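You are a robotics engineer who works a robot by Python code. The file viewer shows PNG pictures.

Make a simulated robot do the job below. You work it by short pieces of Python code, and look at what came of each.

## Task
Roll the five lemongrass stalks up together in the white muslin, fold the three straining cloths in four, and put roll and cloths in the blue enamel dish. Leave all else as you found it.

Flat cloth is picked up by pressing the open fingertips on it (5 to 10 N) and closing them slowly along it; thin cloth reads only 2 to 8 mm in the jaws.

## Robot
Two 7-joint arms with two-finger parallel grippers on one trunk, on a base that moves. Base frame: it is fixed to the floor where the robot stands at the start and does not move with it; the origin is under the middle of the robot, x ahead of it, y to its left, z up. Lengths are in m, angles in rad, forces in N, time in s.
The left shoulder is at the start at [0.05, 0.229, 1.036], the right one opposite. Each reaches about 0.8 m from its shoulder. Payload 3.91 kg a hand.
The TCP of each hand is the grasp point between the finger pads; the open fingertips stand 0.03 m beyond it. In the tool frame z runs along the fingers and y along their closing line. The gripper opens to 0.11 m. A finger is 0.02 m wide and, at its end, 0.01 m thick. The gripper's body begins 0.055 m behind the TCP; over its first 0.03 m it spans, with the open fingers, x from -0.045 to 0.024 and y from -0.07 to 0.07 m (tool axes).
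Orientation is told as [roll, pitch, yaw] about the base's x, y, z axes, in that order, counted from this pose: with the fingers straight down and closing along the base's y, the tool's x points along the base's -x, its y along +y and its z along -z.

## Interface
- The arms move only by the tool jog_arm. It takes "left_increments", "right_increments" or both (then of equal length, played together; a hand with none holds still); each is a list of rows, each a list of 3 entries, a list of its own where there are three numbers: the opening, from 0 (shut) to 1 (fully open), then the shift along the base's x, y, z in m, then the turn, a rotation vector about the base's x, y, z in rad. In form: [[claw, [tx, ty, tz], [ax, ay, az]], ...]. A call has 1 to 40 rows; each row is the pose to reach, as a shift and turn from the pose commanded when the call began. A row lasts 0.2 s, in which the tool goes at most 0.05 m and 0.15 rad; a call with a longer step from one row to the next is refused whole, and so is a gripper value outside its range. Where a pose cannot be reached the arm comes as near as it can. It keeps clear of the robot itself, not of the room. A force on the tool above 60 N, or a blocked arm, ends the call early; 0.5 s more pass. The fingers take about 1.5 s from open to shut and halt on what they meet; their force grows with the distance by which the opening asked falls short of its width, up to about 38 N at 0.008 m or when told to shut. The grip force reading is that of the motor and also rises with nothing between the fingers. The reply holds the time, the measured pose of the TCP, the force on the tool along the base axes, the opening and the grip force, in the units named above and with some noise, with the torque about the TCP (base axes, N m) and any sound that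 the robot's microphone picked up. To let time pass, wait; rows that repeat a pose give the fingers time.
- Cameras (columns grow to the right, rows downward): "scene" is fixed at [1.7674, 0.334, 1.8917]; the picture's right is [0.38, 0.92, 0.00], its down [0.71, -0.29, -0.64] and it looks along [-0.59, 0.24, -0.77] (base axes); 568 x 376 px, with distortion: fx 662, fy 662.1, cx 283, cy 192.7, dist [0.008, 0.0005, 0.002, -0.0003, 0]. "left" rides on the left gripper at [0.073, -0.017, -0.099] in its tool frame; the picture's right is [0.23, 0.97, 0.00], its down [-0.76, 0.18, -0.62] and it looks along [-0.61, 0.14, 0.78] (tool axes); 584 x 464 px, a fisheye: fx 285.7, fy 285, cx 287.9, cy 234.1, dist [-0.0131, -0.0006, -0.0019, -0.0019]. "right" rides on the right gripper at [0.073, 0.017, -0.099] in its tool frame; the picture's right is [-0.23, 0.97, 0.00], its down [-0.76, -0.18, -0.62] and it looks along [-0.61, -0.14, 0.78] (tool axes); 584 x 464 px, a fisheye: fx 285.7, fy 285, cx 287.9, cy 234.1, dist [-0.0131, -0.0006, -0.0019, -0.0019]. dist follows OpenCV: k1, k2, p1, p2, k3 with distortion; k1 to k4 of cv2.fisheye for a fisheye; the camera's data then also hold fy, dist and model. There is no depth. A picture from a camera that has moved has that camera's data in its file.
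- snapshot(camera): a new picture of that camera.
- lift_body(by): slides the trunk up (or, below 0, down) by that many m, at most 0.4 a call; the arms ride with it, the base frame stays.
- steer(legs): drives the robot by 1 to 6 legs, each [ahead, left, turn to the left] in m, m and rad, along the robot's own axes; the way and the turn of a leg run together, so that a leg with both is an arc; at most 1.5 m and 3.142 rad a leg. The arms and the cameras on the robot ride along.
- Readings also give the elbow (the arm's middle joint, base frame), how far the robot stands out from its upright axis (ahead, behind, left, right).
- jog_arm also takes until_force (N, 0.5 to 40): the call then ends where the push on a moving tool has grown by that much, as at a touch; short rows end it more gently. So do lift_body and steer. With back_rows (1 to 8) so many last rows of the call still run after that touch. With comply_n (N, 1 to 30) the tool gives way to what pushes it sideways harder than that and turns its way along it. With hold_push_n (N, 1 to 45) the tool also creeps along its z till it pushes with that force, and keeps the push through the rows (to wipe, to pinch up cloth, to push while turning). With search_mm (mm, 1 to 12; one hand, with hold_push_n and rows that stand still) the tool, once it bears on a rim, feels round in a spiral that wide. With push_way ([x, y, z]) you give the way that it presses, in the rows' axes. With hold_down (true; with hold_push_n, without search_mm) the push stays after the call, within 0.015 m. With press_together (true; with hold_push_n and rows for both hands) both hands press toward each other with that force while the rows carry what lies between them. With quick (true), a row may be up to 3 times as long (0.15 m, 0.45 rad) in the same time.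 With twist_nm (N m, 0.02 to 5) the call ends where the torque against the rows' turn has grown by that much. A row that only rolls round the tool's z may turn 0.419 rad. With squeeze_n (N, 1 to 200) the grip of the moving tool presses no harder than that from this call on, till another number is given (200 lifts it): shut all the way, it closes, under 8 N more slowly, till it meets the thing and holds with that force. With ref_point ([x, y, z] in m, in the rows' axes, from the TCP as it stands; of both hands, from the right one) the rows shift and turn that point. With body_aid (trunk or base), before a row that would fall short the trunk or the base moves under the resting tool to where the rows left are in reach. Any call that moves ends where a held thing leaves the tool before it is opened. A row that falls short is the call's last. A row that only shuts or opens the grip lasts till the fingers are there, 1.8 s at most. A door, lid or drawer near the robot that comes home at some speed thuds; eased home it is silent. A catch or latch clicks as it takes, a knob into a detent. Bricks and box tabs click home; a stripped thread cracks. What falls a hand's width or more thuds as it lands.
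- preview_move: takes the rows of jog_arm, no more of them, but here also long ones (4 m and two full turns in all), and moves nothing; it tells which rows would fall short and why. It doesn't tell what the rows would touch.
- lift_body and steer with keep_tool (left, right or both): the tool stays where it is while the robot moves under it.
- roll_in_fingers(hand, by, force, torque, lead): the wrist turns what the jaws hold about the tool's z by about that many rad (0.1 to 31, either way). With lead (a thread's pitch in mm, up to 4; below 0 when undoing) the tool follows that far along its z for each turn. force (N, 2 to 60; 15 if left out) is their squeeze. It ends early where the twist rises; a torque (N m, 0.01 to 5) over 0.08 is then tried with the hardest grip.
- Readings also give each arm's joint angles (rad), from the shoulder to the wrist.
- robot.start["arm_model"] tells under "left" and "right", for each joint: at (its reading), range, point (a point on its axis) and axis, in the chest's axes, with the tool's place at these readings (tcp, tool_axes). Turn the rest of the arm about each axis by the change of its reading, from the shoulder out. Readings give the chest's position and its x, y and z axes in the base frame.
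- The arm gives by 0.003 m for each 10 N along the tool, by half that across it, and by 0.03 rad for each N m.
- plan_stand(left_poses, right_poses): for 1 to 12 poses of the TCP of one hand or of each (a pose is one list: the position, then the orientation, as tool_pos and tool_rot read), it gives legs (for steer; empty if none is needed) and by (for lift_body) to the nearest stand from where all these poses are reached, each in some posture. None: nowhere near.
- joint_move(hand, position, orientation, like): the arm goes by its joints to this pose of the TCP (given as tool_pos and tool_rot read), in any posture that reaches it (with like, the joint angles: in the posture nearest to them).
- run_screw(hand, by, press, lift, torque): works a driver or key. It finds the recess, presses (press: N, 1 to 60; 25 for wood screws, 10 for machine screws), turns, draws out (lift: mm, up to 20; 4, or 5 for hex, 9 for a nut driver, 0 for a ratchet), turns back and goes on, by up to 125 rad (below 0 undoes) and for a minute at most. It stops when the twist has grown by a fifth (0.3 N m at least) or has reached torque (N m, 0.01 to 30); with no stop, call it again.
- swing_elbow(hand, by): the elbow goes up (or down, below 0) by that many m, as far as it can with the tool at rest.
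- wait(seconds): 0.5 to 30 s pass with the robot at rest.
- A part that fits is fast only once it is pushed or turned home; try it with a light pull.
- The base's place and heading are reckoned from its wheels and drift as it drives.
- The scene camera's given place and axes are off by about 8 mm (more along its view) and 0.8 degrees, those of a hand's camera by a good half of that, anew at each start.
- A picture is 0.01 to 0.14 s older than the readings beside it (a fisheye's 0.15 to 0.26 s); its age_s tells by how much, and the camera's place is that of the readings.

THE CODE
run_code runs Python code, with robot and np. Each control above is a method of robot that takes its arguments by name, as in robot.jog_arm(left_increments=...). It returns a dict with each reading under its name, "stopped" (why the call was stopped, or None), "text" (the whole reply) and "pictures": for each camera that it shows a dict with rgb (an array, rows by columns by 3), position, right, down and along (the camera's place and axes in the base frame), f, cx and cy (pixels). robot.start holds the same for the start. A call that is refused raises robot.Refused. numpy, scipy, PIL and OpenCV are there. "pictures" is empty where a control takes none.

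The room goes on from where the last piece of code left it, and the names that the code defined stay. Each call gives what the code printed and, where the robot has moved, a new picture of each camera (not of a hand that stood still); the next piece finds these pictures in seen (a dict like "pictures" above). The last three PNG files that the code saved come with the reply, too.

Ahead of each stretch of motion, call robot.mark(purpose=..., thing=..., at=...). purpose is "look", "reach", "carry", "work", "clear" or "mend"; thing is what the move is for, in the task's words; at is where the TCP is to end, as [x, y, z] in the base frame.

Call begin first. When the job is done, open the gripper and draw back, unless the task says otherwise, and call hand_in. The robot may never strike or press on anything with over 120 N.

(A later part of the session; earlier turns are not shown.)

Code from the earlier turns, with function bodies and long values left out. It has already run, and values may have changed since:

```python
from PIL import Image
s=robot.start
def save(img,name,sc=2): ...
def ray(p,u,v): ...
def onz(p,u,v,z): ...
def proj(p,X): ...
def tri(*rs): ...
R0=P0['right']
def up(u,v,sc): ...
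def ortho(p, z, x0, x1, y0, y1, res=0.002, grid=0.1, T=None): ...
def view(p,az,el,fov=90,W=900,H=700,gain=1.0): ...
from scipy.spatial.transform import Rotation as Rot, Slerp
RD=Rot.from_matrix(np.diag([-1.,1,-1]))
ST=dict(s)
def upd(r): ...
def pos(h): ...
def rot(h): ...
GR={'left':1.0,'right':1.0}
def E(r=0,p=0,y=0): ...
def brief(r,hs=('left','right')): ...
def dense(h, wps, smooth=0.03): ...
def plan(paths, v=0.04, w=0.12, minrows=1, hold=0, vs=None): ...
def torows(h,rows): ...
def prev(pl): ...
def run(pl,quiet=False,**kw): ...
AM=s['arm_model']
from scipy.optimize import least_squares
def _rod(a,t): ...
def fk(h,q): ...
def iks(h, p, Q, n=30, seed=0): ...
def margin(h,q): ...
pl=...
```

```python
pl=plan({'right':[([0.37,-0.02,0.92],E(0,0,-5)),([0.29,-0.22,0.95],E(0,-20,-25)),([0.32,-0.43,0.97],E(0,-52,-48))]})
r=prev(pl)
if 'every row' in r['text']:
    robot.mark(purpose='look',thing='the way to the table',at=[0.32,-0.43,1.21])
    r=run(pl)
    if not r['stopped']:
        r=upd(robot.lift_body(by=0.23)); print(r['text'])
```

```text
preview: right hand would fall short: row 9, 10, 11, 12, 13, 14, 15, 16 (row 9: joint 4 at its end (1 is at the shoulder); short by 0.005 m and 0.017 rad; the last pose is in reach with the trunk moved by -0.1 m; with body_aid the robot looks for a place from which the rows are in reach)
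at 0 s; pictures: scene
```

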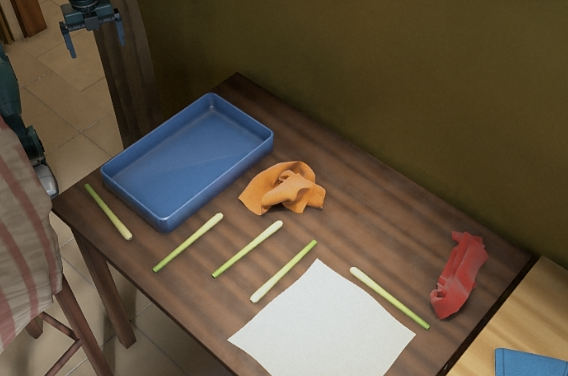

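```python
pl=plan({'right':[([0.38,-0.02,0.92],E(0,0,-5)),([0.33,-0.25,1.0],E(0,-18,-25)),([0.34,-0.45,1.04],E(0,-50,-47))]})
r=prev(pl)
if 'every row' in r['text']:
    robot.mark(purpose='look',thing='the way to the table',at=[0.34,-0.45,1.27])
    r=run(pl)
    if not r['stopped']:
        r=upd(robot.lift_body(by=0.23)); print(r['text'])
```

```text
preview: every row is in reach
t=4.0 stopped=None
  right [ 0.3396 -0.4503  1.0405] [  0.3 -49.8 -47.2] F [-0.4, 0.9, -0.1] open 0.11 gf 0.0 elb [0.0459, -0.54, 1.0421]
  # right joints allow a turn about the tool's z of: [4.712, -1.047]
clock: 7.4
left_tool_pos: [0.3894, 0.4269, 1.1141]
left_tool_rot: [-0.004, -0.005, 0.0]
left_ft_force: [0.1, 0.0, 0.0]
left_torque: [0.0, 0.02, 0.0]
left_opening: 0.11
left_finger_force: 0.1
left_joint angles: [2.253, -0.204, 2.199, 1.869, -2.169, -1.028, -1.274]
left_elbow: [0.296, 0.182, 1.4498]
right_tool_pos: [0.3397, -0.4504, 1.2693]
right_tool_rot: [0.003, -0.869, -0.824]
right_ft_force: [-0.4, 0.4, -0.2]
right_torque: [-0.06, -0.06, 0.0]
right_opening: 0.11
right_finger_force: 0.1
right_joint angles: [1.836, 1.639, -1.26, 2.409, -2.061, 1.892, -1.81]
right_elbow: [0.047, -0.54, 1.2712]
trunk travel left (down, up): [-0.486, 0.017]
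robot x, y, heading: [-0.0023, -0.0026, -0.002]
stands out: [0.43, 0.3, 0.5, 0.6]
chest position: [-0.0, -0.0002, 1.2655]
chest axes: [[1.0, 0.0, 0.0], [0.0, 1.0, 0.0], [0.0, 0.0, 1.0]]
at 7 s; pictures: scene, right, left
```

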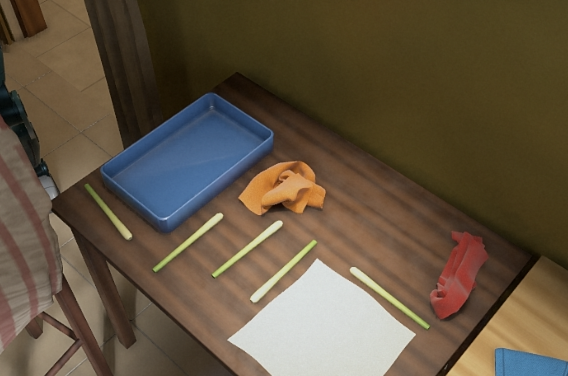

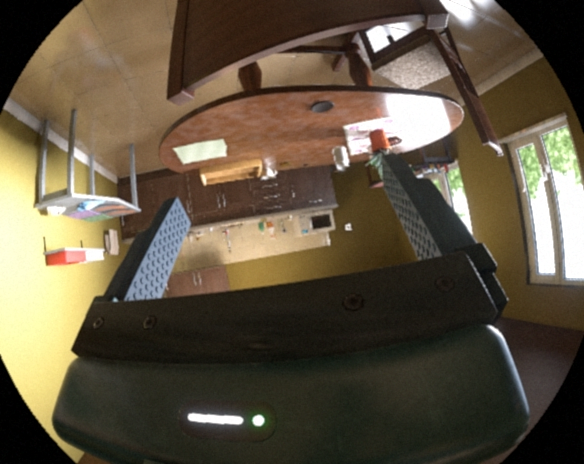

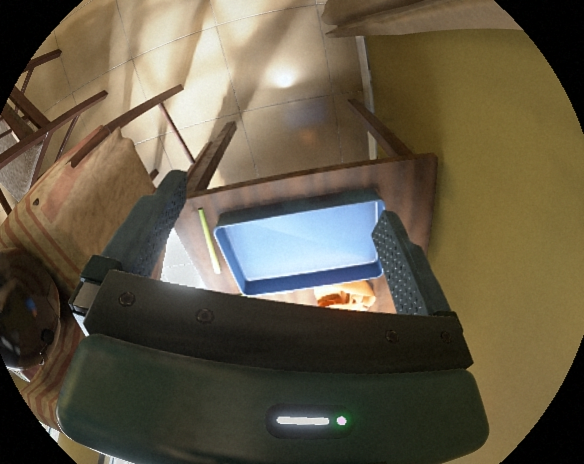

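```python
R1=seen['right'];L1=seen['left']
Image.fromarray(view(R1,-50,-15,115,1400,800,1.3)).save('a.png')
Image.fromarray(ortho(R1,0.75,-1.0,3.5,-3.5,1.0,0.004,0.25)).save('b.png')
Image.fromarray(view(L1,-45,-40,100,1100,900,1.4)).save('c.png')
```

```text
at 7 s; pictures: a.png, b.png, c.png
```

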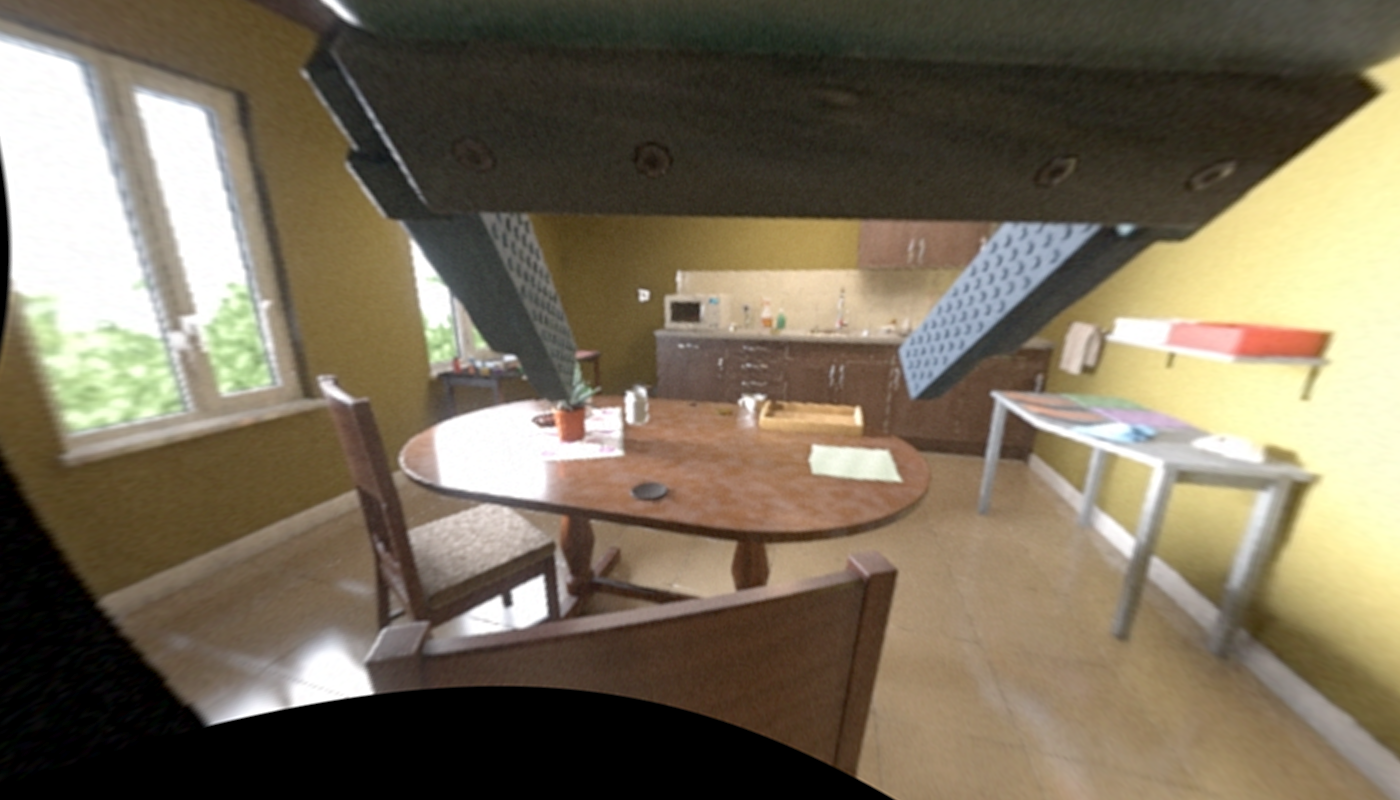

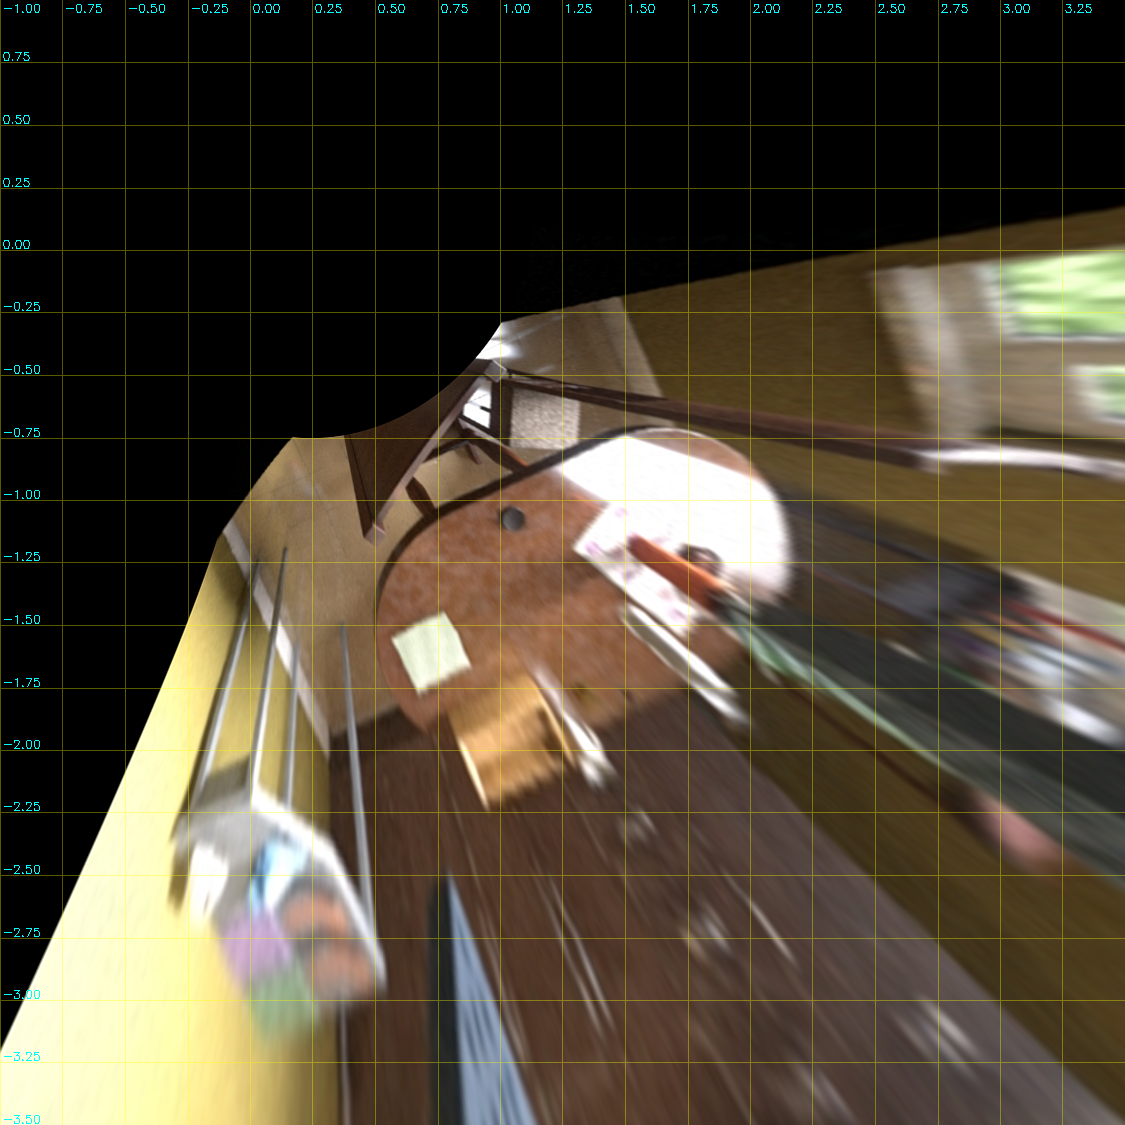

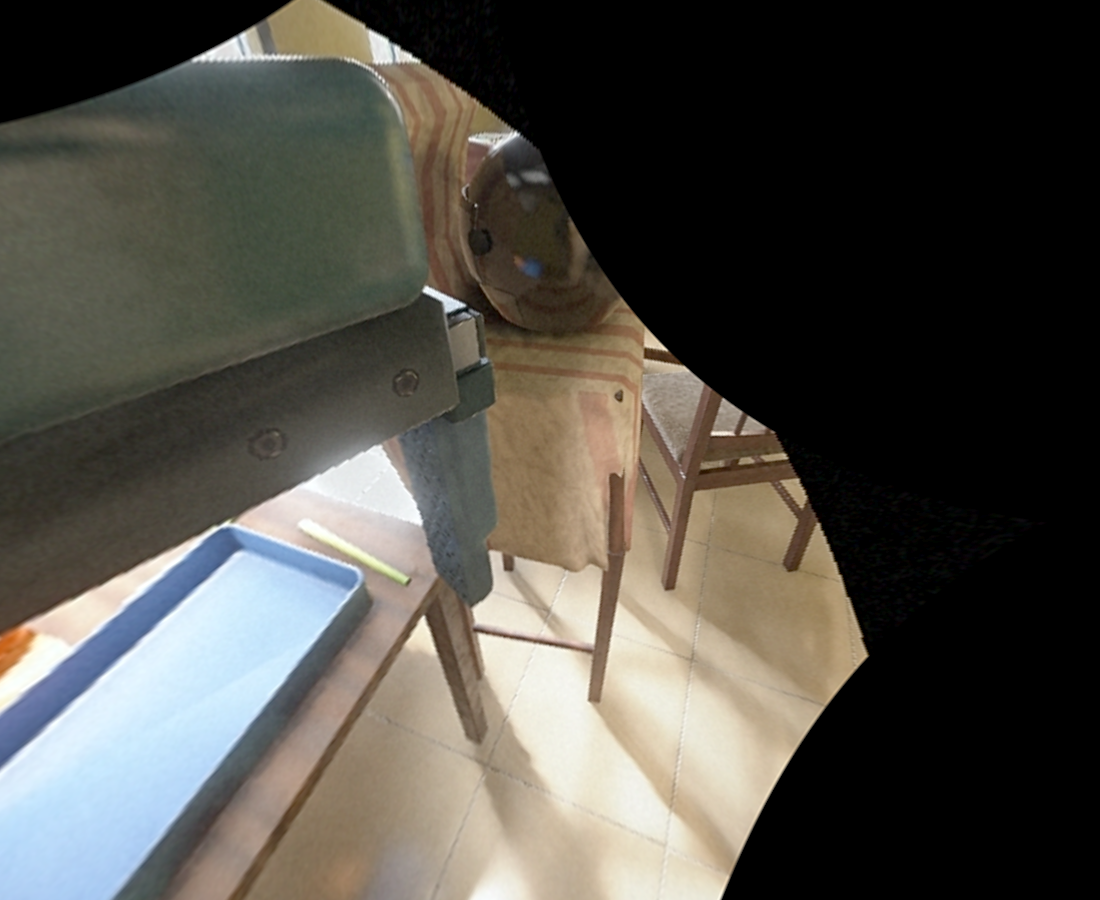

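```python
def snap(c,n=1):
    ps=[robot.snapshot(camera=c)['pictures'][c] for _ in range(n)]
    p=dict(ps[-1]); p['rgb']=np.mean([q['rgb'].astype(float) for q in ps],0).round().astype(np.uint8)
    for k in('position','right','down','along'): p[k]=np.mean([q[k] for q in ps],0)
    return p
R1=snap('right',5);L1=snap('left',5);S0=snap('scene',6)
th=np.radians(25.1);TT=np.array([[np.cos(th),-np.sin(th),0.68],[np.sin(th),np.cos(th),0.20],[0,0,1]]);TI=np.linalg.inv(TT)
def toT(p): p=np.array(p,float); q=p.copy(); q[...,:2]=p[...,:2]@TI[:2,:2].T+TI[:2,2]; return q
def toB(p): p=np.array(p,float); q=p.copy(); q[...,:2]=p[...,:2]@TT[:2,:2].T+TT[:2,2]; return q
Image.fromarray(ortho(R1,0.0,-2.5,2.5,-4.5,0.5,0.005,0.5,TT)).save('a.png')
Image.fromarray(view(R1,-92,-12,35,1200,800,1.0)).save('b.png')
Image.fromarray(view(R1,-45,-14,70,1400,800,1.2)).save('c.png')
print(R1['position'],toT(R1['position']))
```

```text
[ 0.2685 -0.3495  1.2769] [-0.6057 -0.3231  1.2769]
at 7 s; pictures: a.png, b.png, c.png
```

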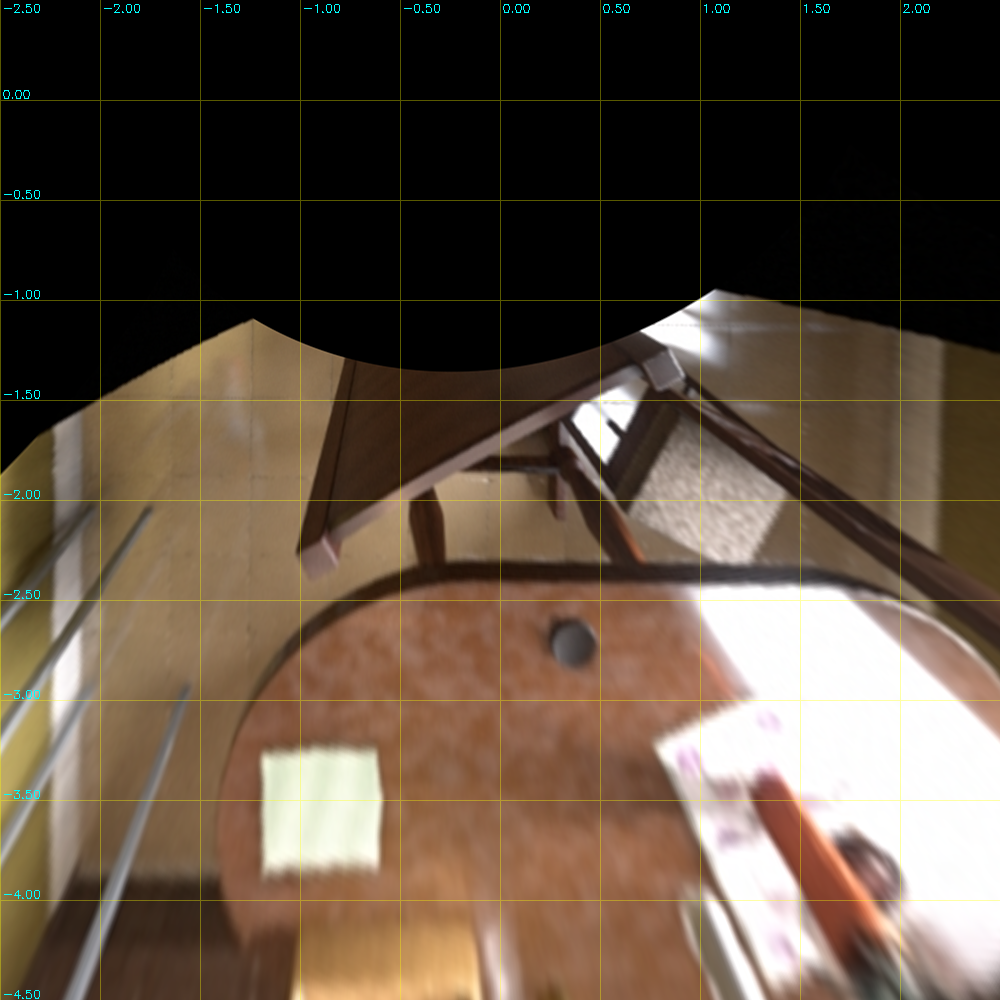

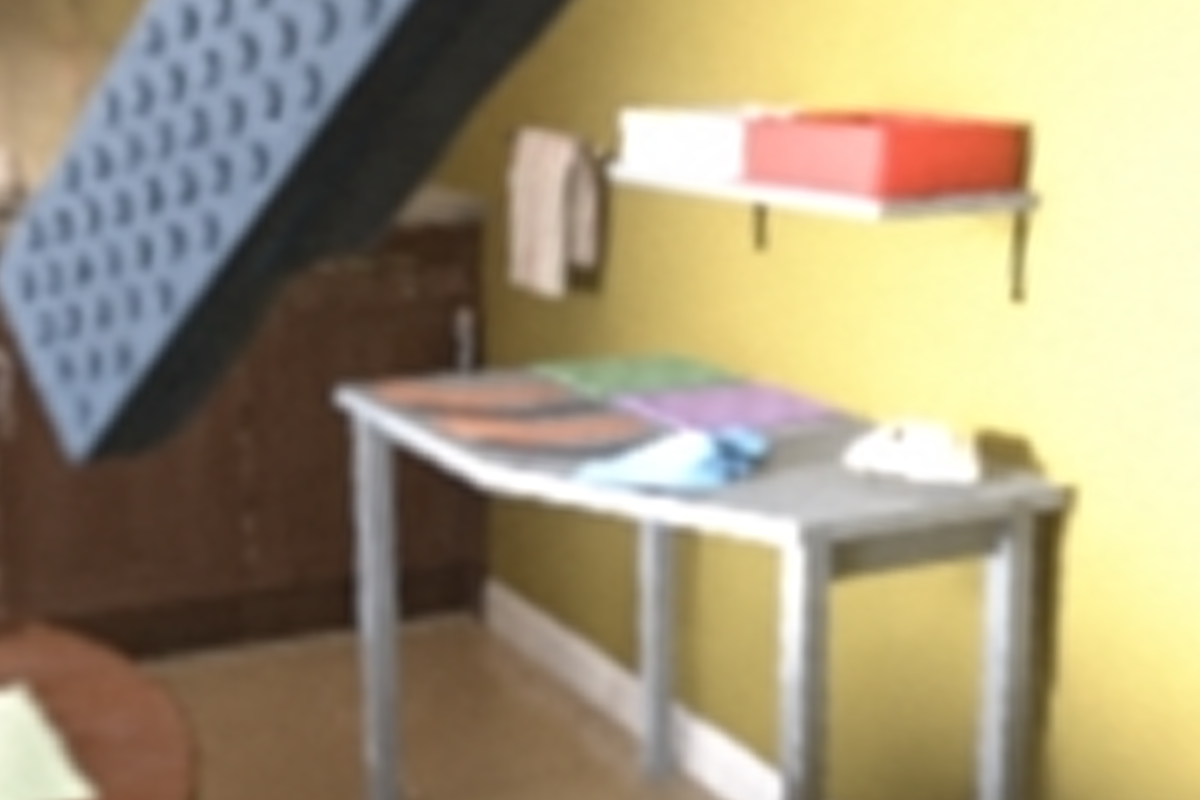

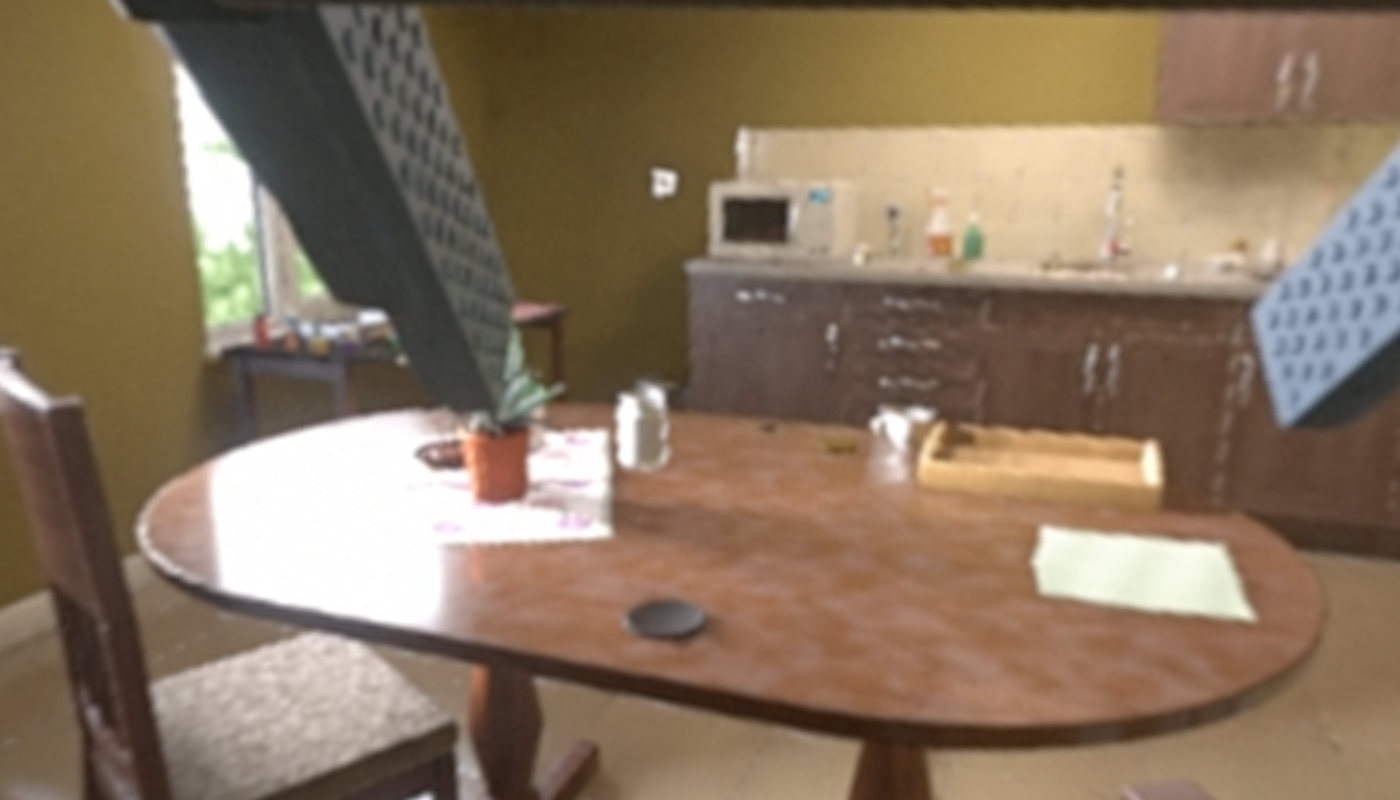

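```python
pl=plan({'left':[([0.53,0.43,1.33],E(0,-32,22))]})
r=prev(pl)
if 'every row' in r['text']:
    robot.mark(purpose='look',thing='the third straining cloth',at=[0.53,0.43,1.33])
    r=run(pl)
    L2=snap('left',5)
    Image.fromarray(view(L2,28,-25,70,1400,900,1.0)).save('a.png')
    Image.fromarray(ortho(L2,0.72,-0.1,2.2,-0.4,0.8,0.0016,0.1,TT)).save('b.png')
```

```text
preview: every row is in reach
t=9.4 stopped=None
  left [0.5304 0.4307 1.3307] [  0.1 -31.8  22.1] F [0.3, -0.1, -0.1] open 0.11 gf 0.0 elb [0.2578, 0.1509, 1.483]
  # left joints allow a turn about the tool's z of: [2.618, -0.698]
at 9 s; pictures: scene, left, a.png, b.png
```

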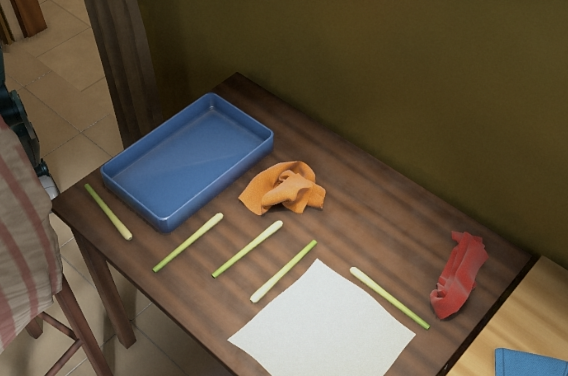

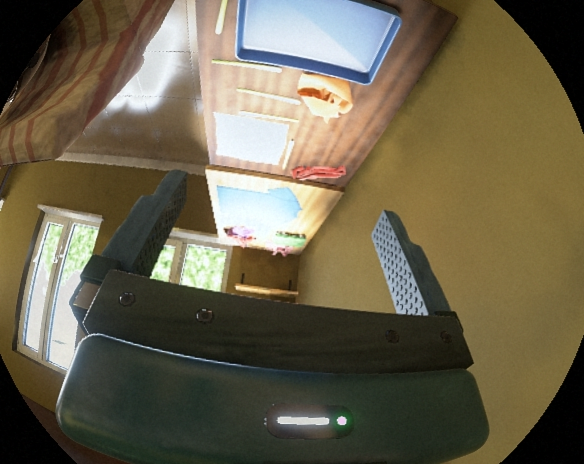

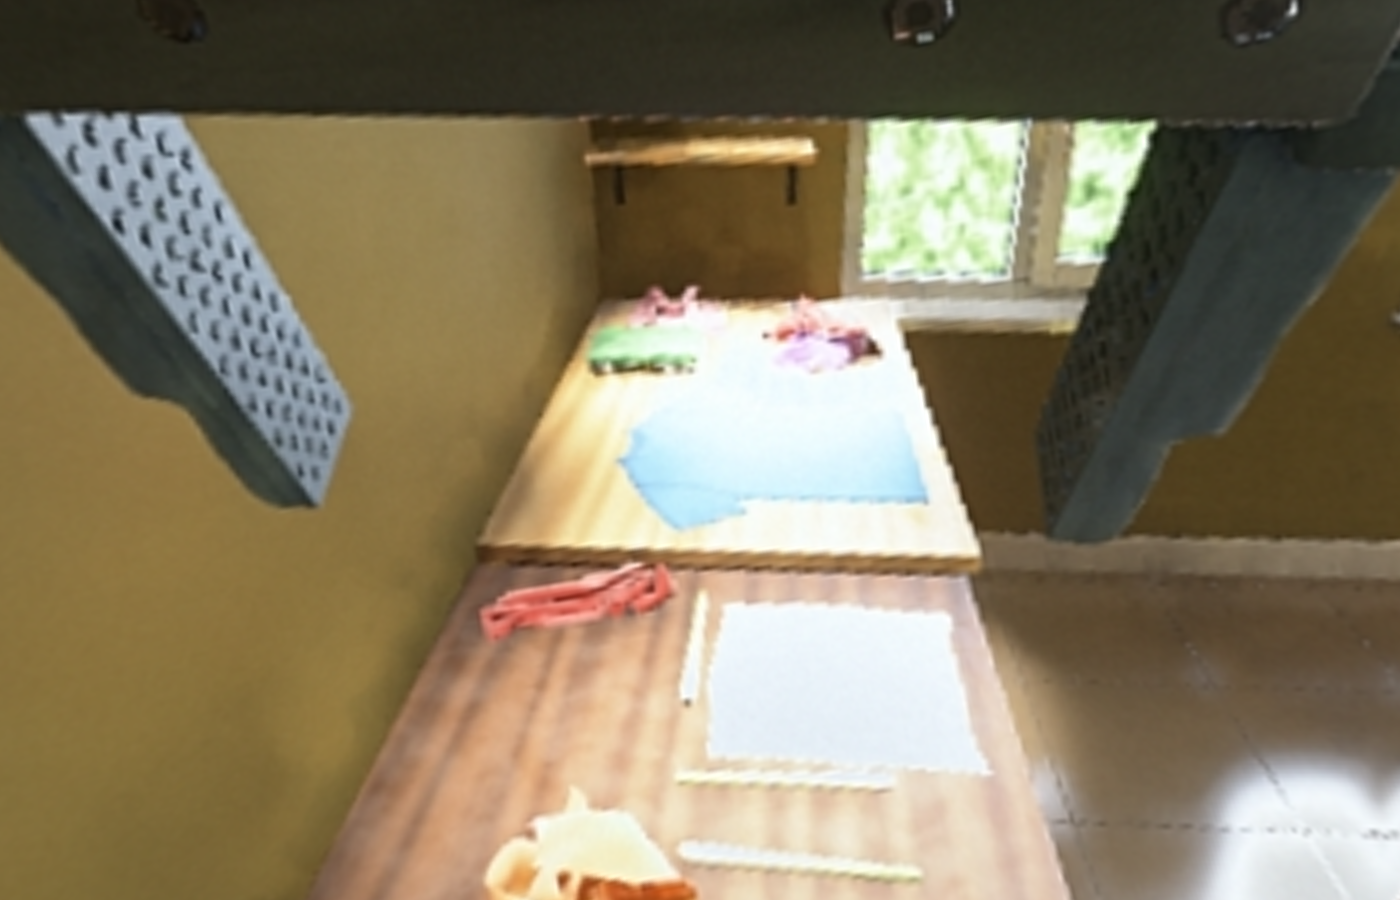

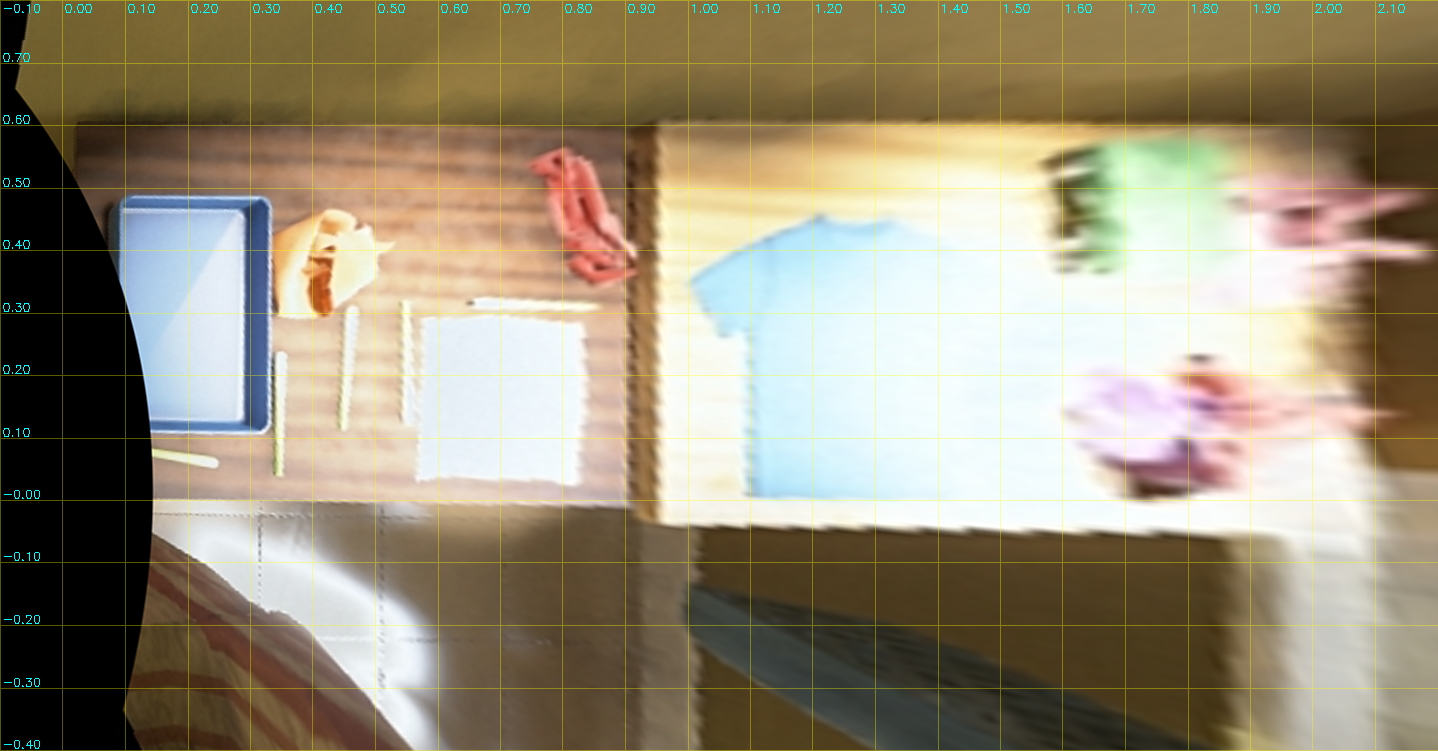

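```python
a=ortho(S0,0.0,-2.2,1.0,-1.4,0.8,0.004,0.25,TT);b=ortho(L1,0.0,-2.2,1.0,-1.4,0.8,0.004,0.25,TT);c=ortho(R0,0.0,-2.2,1.0,-1.4,0.8,0.004,0.25,TT);d=ortho(R1,0.0,-2.2,1.0,-1.4,0.8,0.004,0.25,TT)
Image.fromarray(np.vstack([np.hstack([a,b]),np.hstack([c,d])])).save('a.png')
Image.fromarray(ortho(S0,0.72,0.25,0.95,0.2,0.62,0.0005,0.1,TT)).save('b.png')
pl=plan({'right':[([0.40,-0.25,1.27],E(0,-22,-10))]})
r=prev(pl)
```

```text
preview: every row is in reach
at 9 s; pictures: scene, a.png, b.png
```

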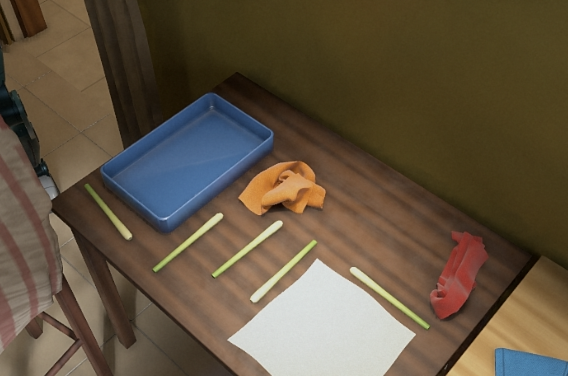

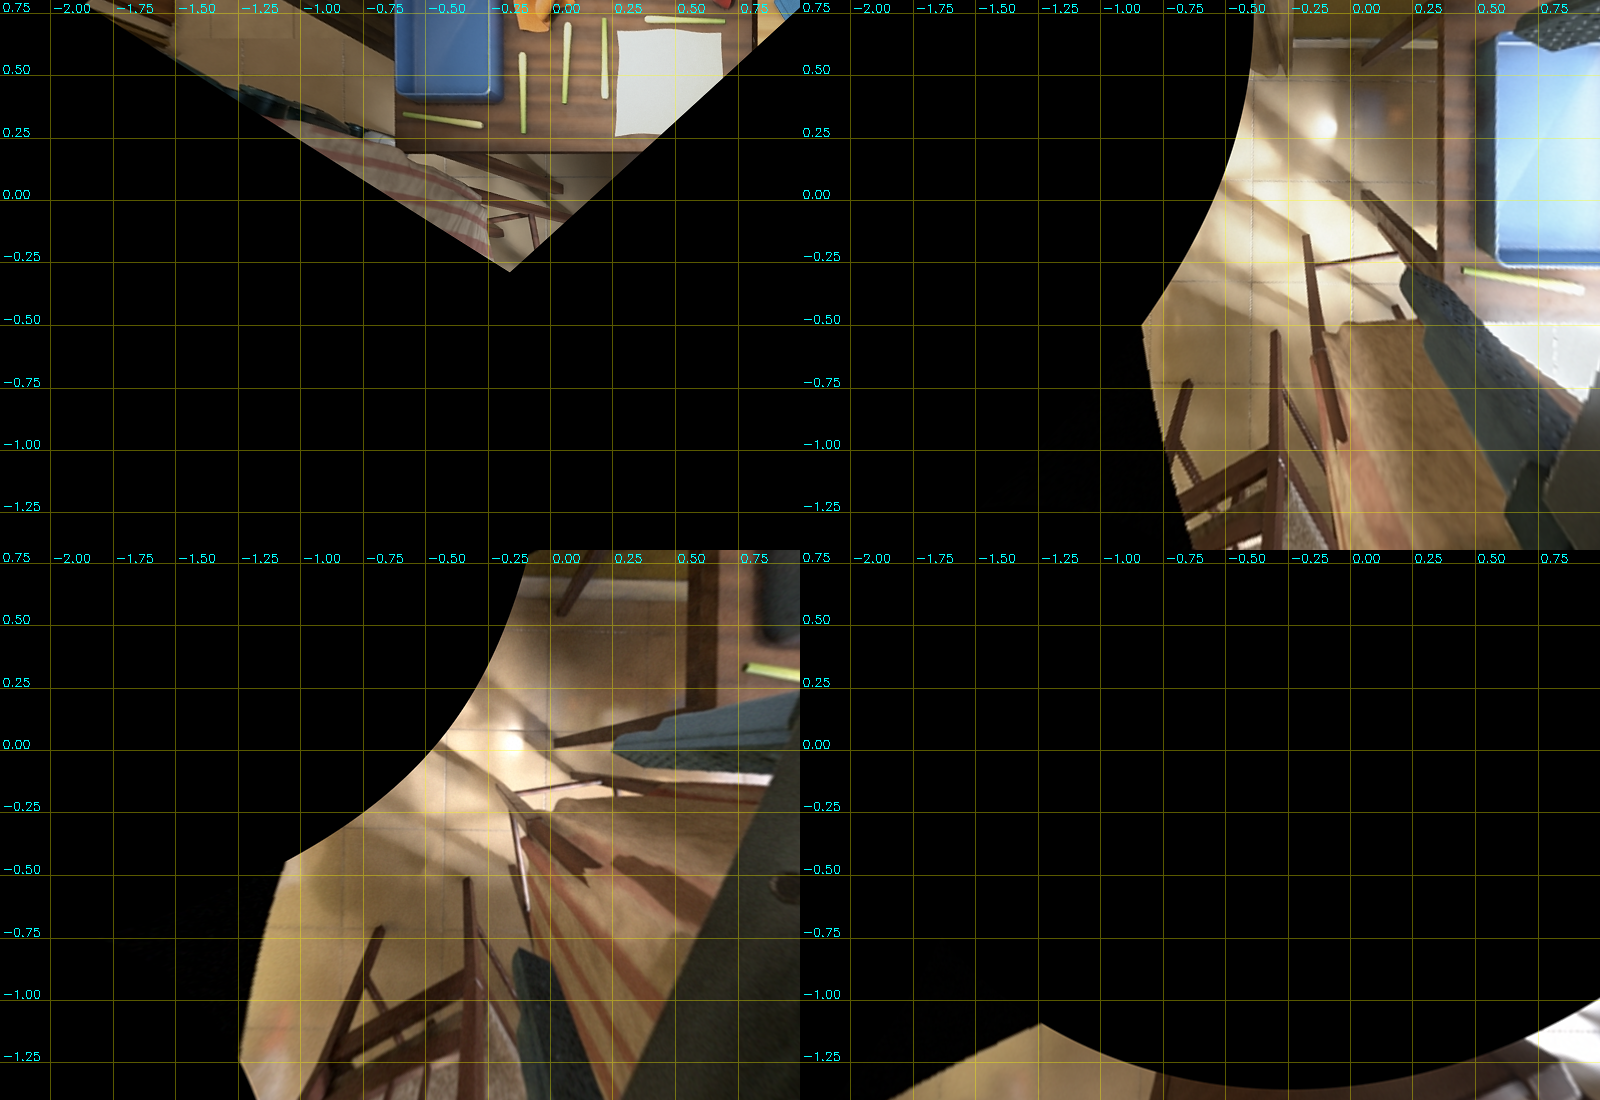

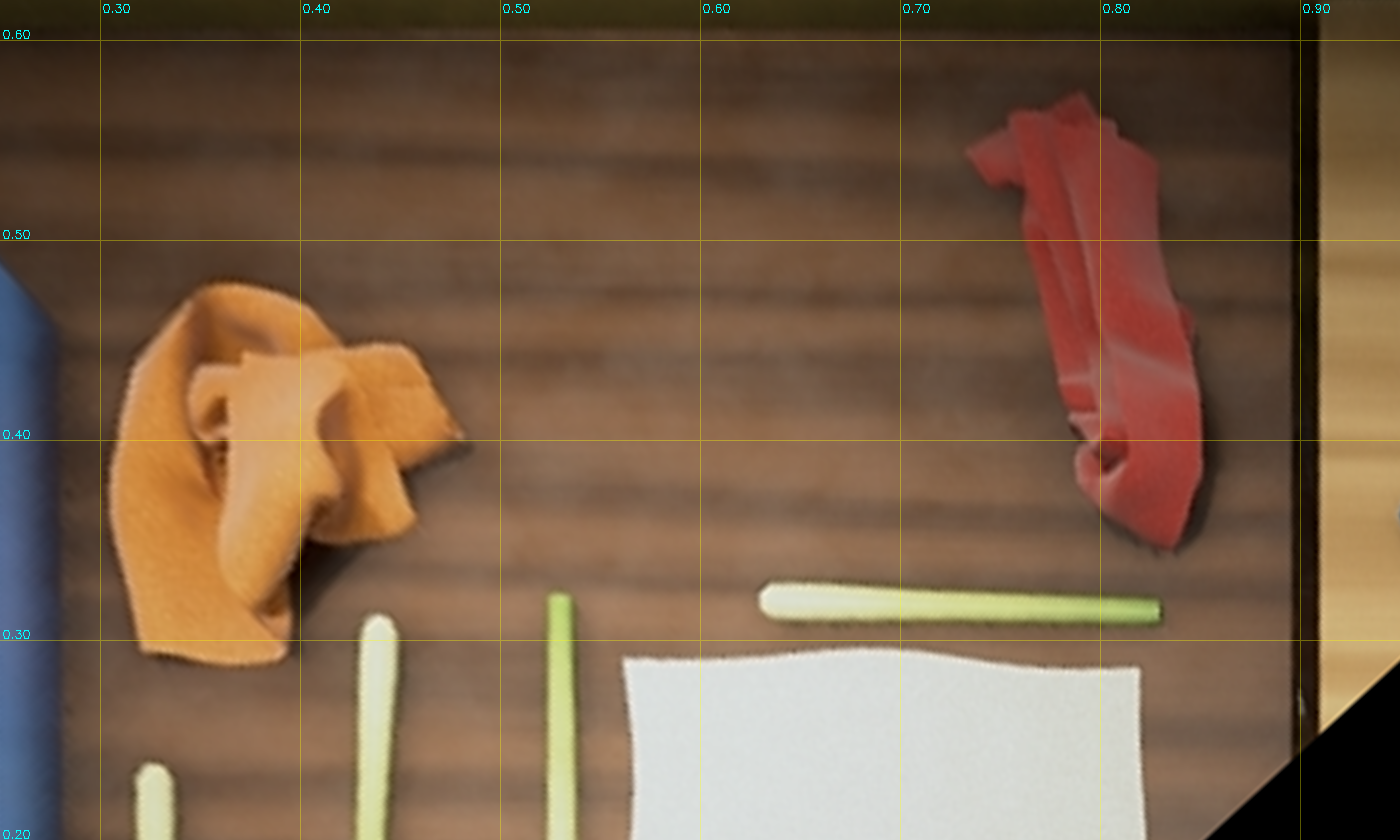

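```python
def base():
    x,y,h=ST['robot x, y, heading']; return np.array([x,y]),h
def baseT():
    p,h=base(); return toT(p),np.degrees(h-th)
robot.mark(purpose='reach',thing='the straining cloth on the dining table',at=[-0.32,-0.35,1.27])
r=run(pl)
r=upd(robot.steer(legs=[[0,0,-1.75]]));print(r['text']);print(baseT())
```

```text
t=11.5 stopped=None
  right [ 0.4002 -0.2492  1.2702] [ -0.1 -22.3  -9.9] F [0.0, 0.2, 0.0] open 0.11 gf 0.2 elb [0.2148, -0.486, 1.323]
  # right joints allow a turn about the tool's z of: [4.887, -1.047]
clock: 16.9
left_tool_pos: [0.3397, -0.5923, 1.3308]
left_tool_rot: [0.003, -0.555, -1.349]
left_ft_force: [-0.1, -0.5, -0.3]
left_torque: [0.05, -0.01, 0.01]
left_opening: 0.11
left_finger_force: 0.1
left_joint angles: [2.506, -0.257, 2.166, 1.48, -2.18, -1.0, -0.611]
left_elbow: [0.126, -0.2627, 1.504]
right_tool_pos: [-0.3108, -0.3542, 1.27]
right_tool_rot: [-0.002, -0.389, -1.904]
right_ft_force: [0.5, 0.3, 0.4]
right_torque: [-0.01, 0.05, -0.02]
right_opening: 0.11
right_finger_force: 0.0
right_joint angles: [1.864, 1.038, -1.244, 2.126, -1.51, 1.864, -1.899]
right_elbow: [-0.515, -0.1339, 1.3229]
trunk travel left (down, up): [-0.487, 0.016]
robot x, y, heading: [-0.0033, -0.001, -1.733]
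stands out: [0.58, 0.3, 0.5, 0.55]
chest position: [0.0, 0.0, 1.2666]
chest axes: [[-0.1605, -0.987, 0.0], [0.987, -0.1605, 0.0001], [-0.0001, 0.0, 1.0]]
(array([-0.704 ,  0.1078]), np.float64(-124.39358589617166))
at 17 s; pictures: scene, right, left
```

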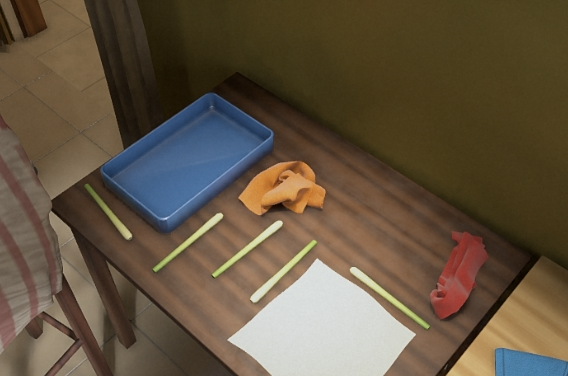

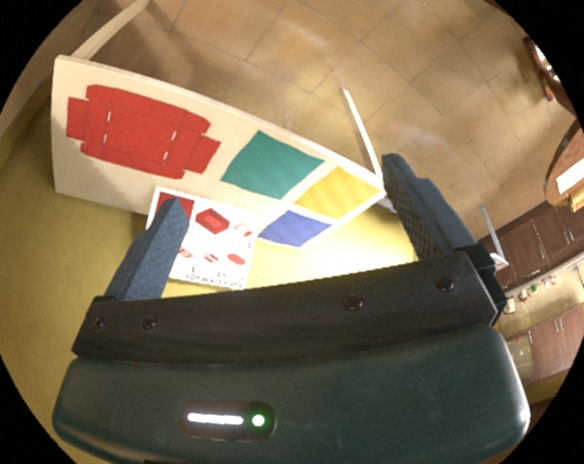

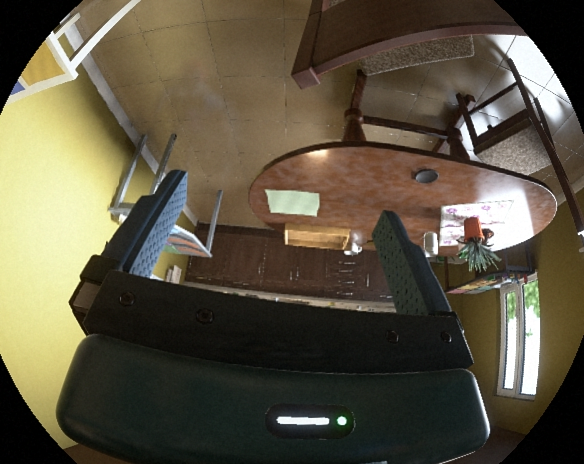

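```python
R3=snap('right',4);L3=snap('left',4)
a=ortho(R3,0.74,-2.4,-0.6,-1.8,0.8,0.003,0.2,TT);b=ortho(R3,0.0,-2.4,-0.6,-1.8,0.8,0.003,0.2,TT)
Image.fromarray(np.hstack([a,b])).save('a.png')
a=ortho(L3,0.75,-2.4,1.2,-3.4,-0.4,0.005,0.2,TT);b=ortho(L3,0.0,-2.4,1.2,-3.4,-0.4,0.005,0.2,TT)
Image.fromarray(np.hstack([a,b])).save('b.png')
Image.fromarray(view(R3,-135,-35,100,1400,900,1.0)).save('c.png')
```

```text
at 17 s; pictures: a.png, b.png, c.png
```

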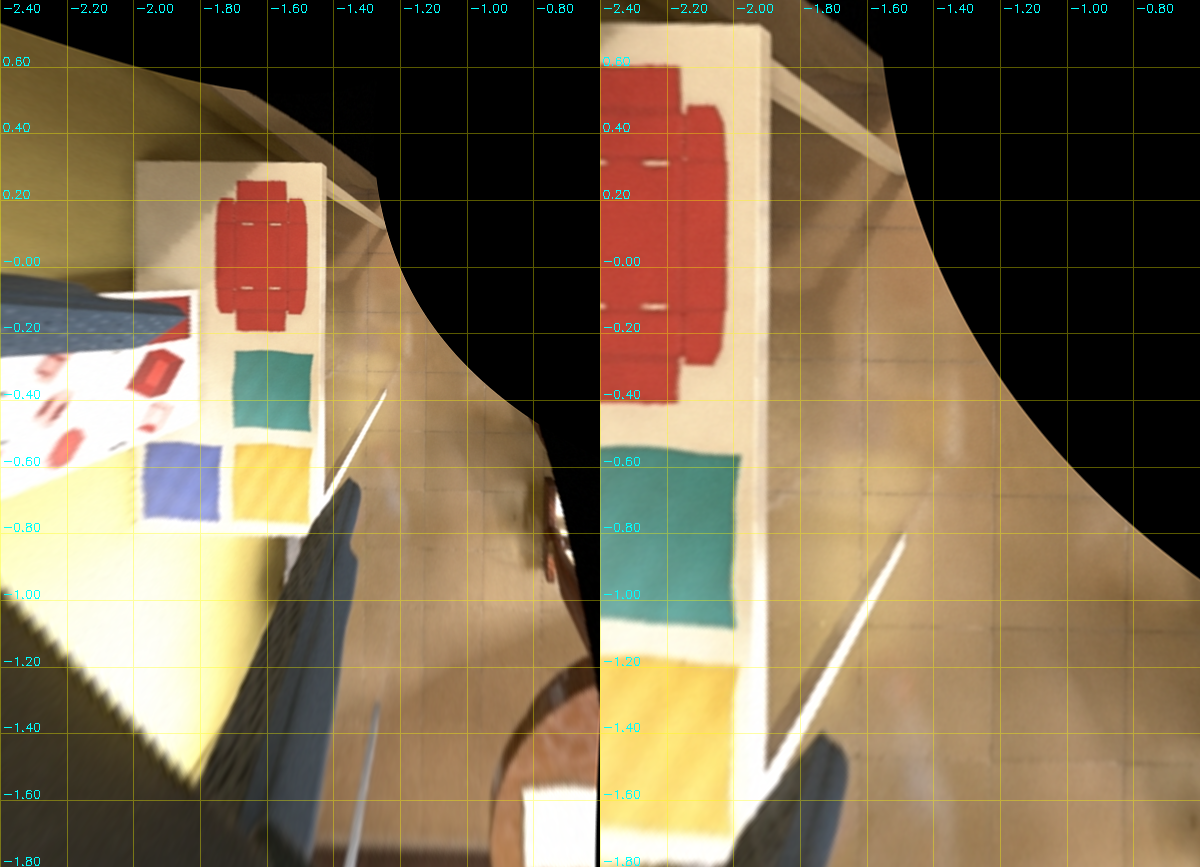

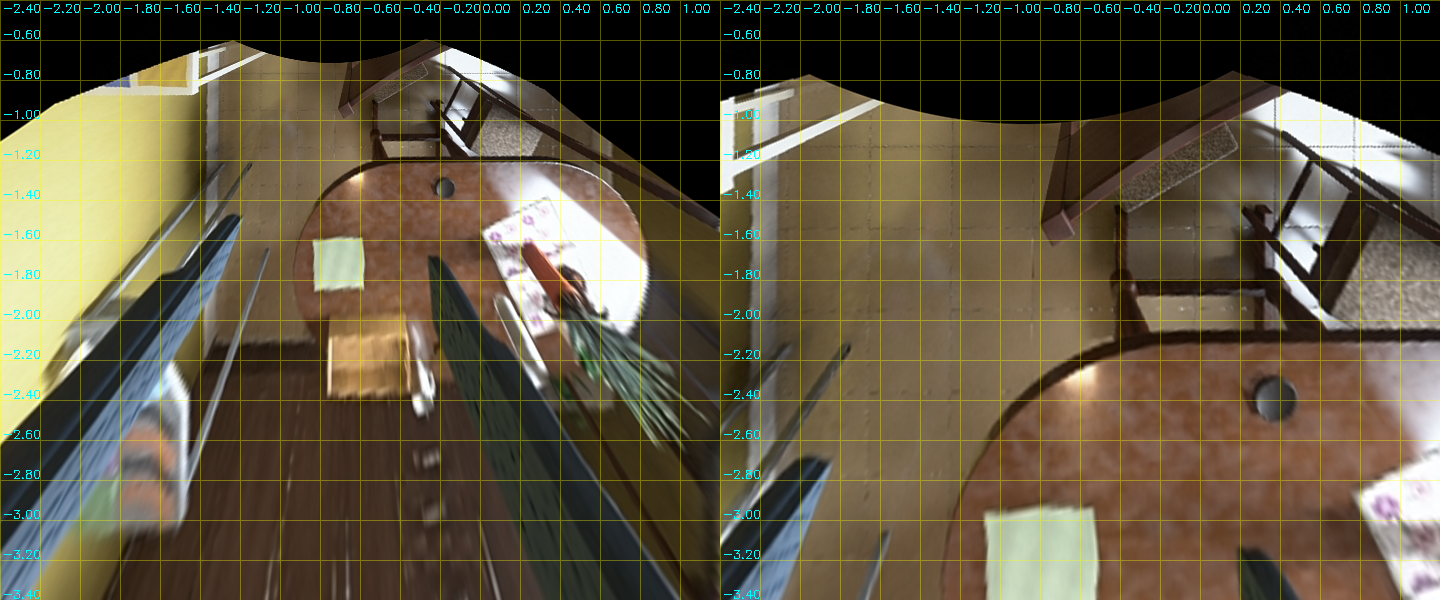

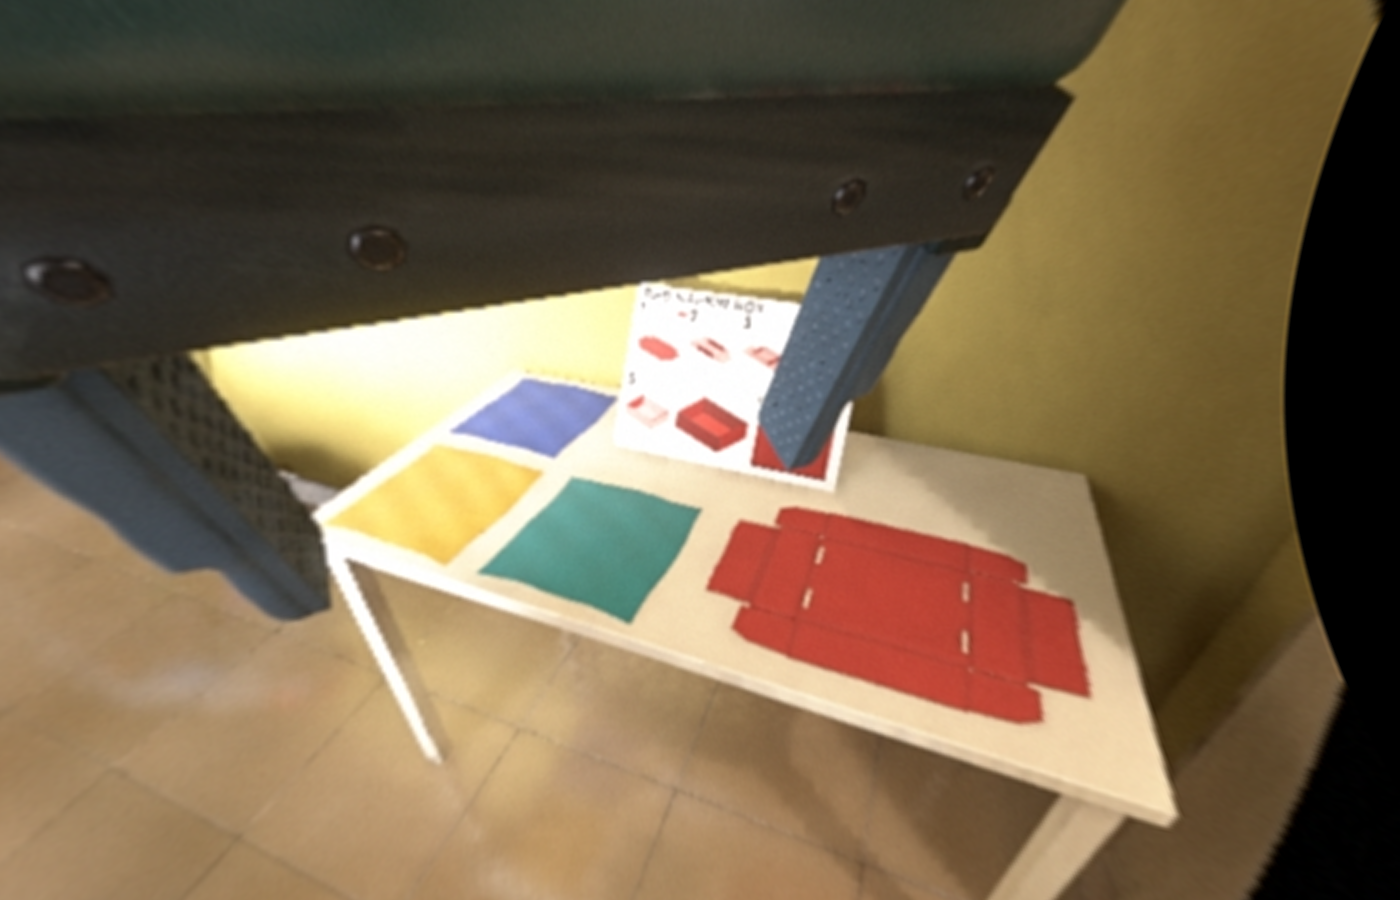

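```python
def legs_to(wps):
    # wps: (u,v,heading deg) in the table frame; each leg is an arc (constant twist)
    p,hd=baseT(); hd=np.radians(hd); L=[]
    for u,v,h2 in wps:
        dth=(np.radians(h2)-hd+np.pi)%(2*np.pi)-np.pi
        d=np.array([u,v])-p
        c,s_=np.cos(hd),np.sin(hd); loc=np.array([c*d[0]+s_*d[1],-s_*d[0]+c*d[1]])
        if abs(dth)>1e-4:
            V=np.array([[np.sin(dth),-(1-np.cos(dth))],[1-np.cos(dth),np.sin(dth)]])/dth
            loc=np.linalg.solve(V,loc)
        L.append([float(loc[0]),float(loc[1]),float(dth)]); p=np.array([u,v]); hd+=dth
    return L
def drive(wps,**kw):
    L=legs_to(wps); print('legs',np.round(L,3).tolist())
    r=upd(robot.steer(legs=L,**kw)); brief(r); print('base',baseT(),r['stands out']); return r
robot.mark(purpose='reach',thing='the straining cloth on the dining table',at=[float(x) for x in toB([-1.33,-1.3,1.27])])
r=drive([(-1.06,-0.50,-105),(-1.10,-0.85,-92)])
```

```text
legs [[0.704, -0.07, 0.338], [0.353, 0.012, 0.227]]
t=23.0 stopped=None
  left [ 0.6601 -1.3339  1.3304] [  0.1 -31.8 -44. ] F [0.0, -0.5, -0.3] open 0.11 gf 0.1 elb [0.3, -1.176, 1.5048]
  right [-0.0141 -1.4919  1.2701] [ -0.1 -22.2 -75.8] F [0.2, 0.2, 0.1] open 0.11 gf 0.1 elb [-0.306, -1.4189, 1.3231]
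base (array([-1.0916, -0.8438]), np.float64(-91.04744221955775)) [0.58, 0.3, 0.5, 0.55]
at 23 s; pictures: scene, right, left
```

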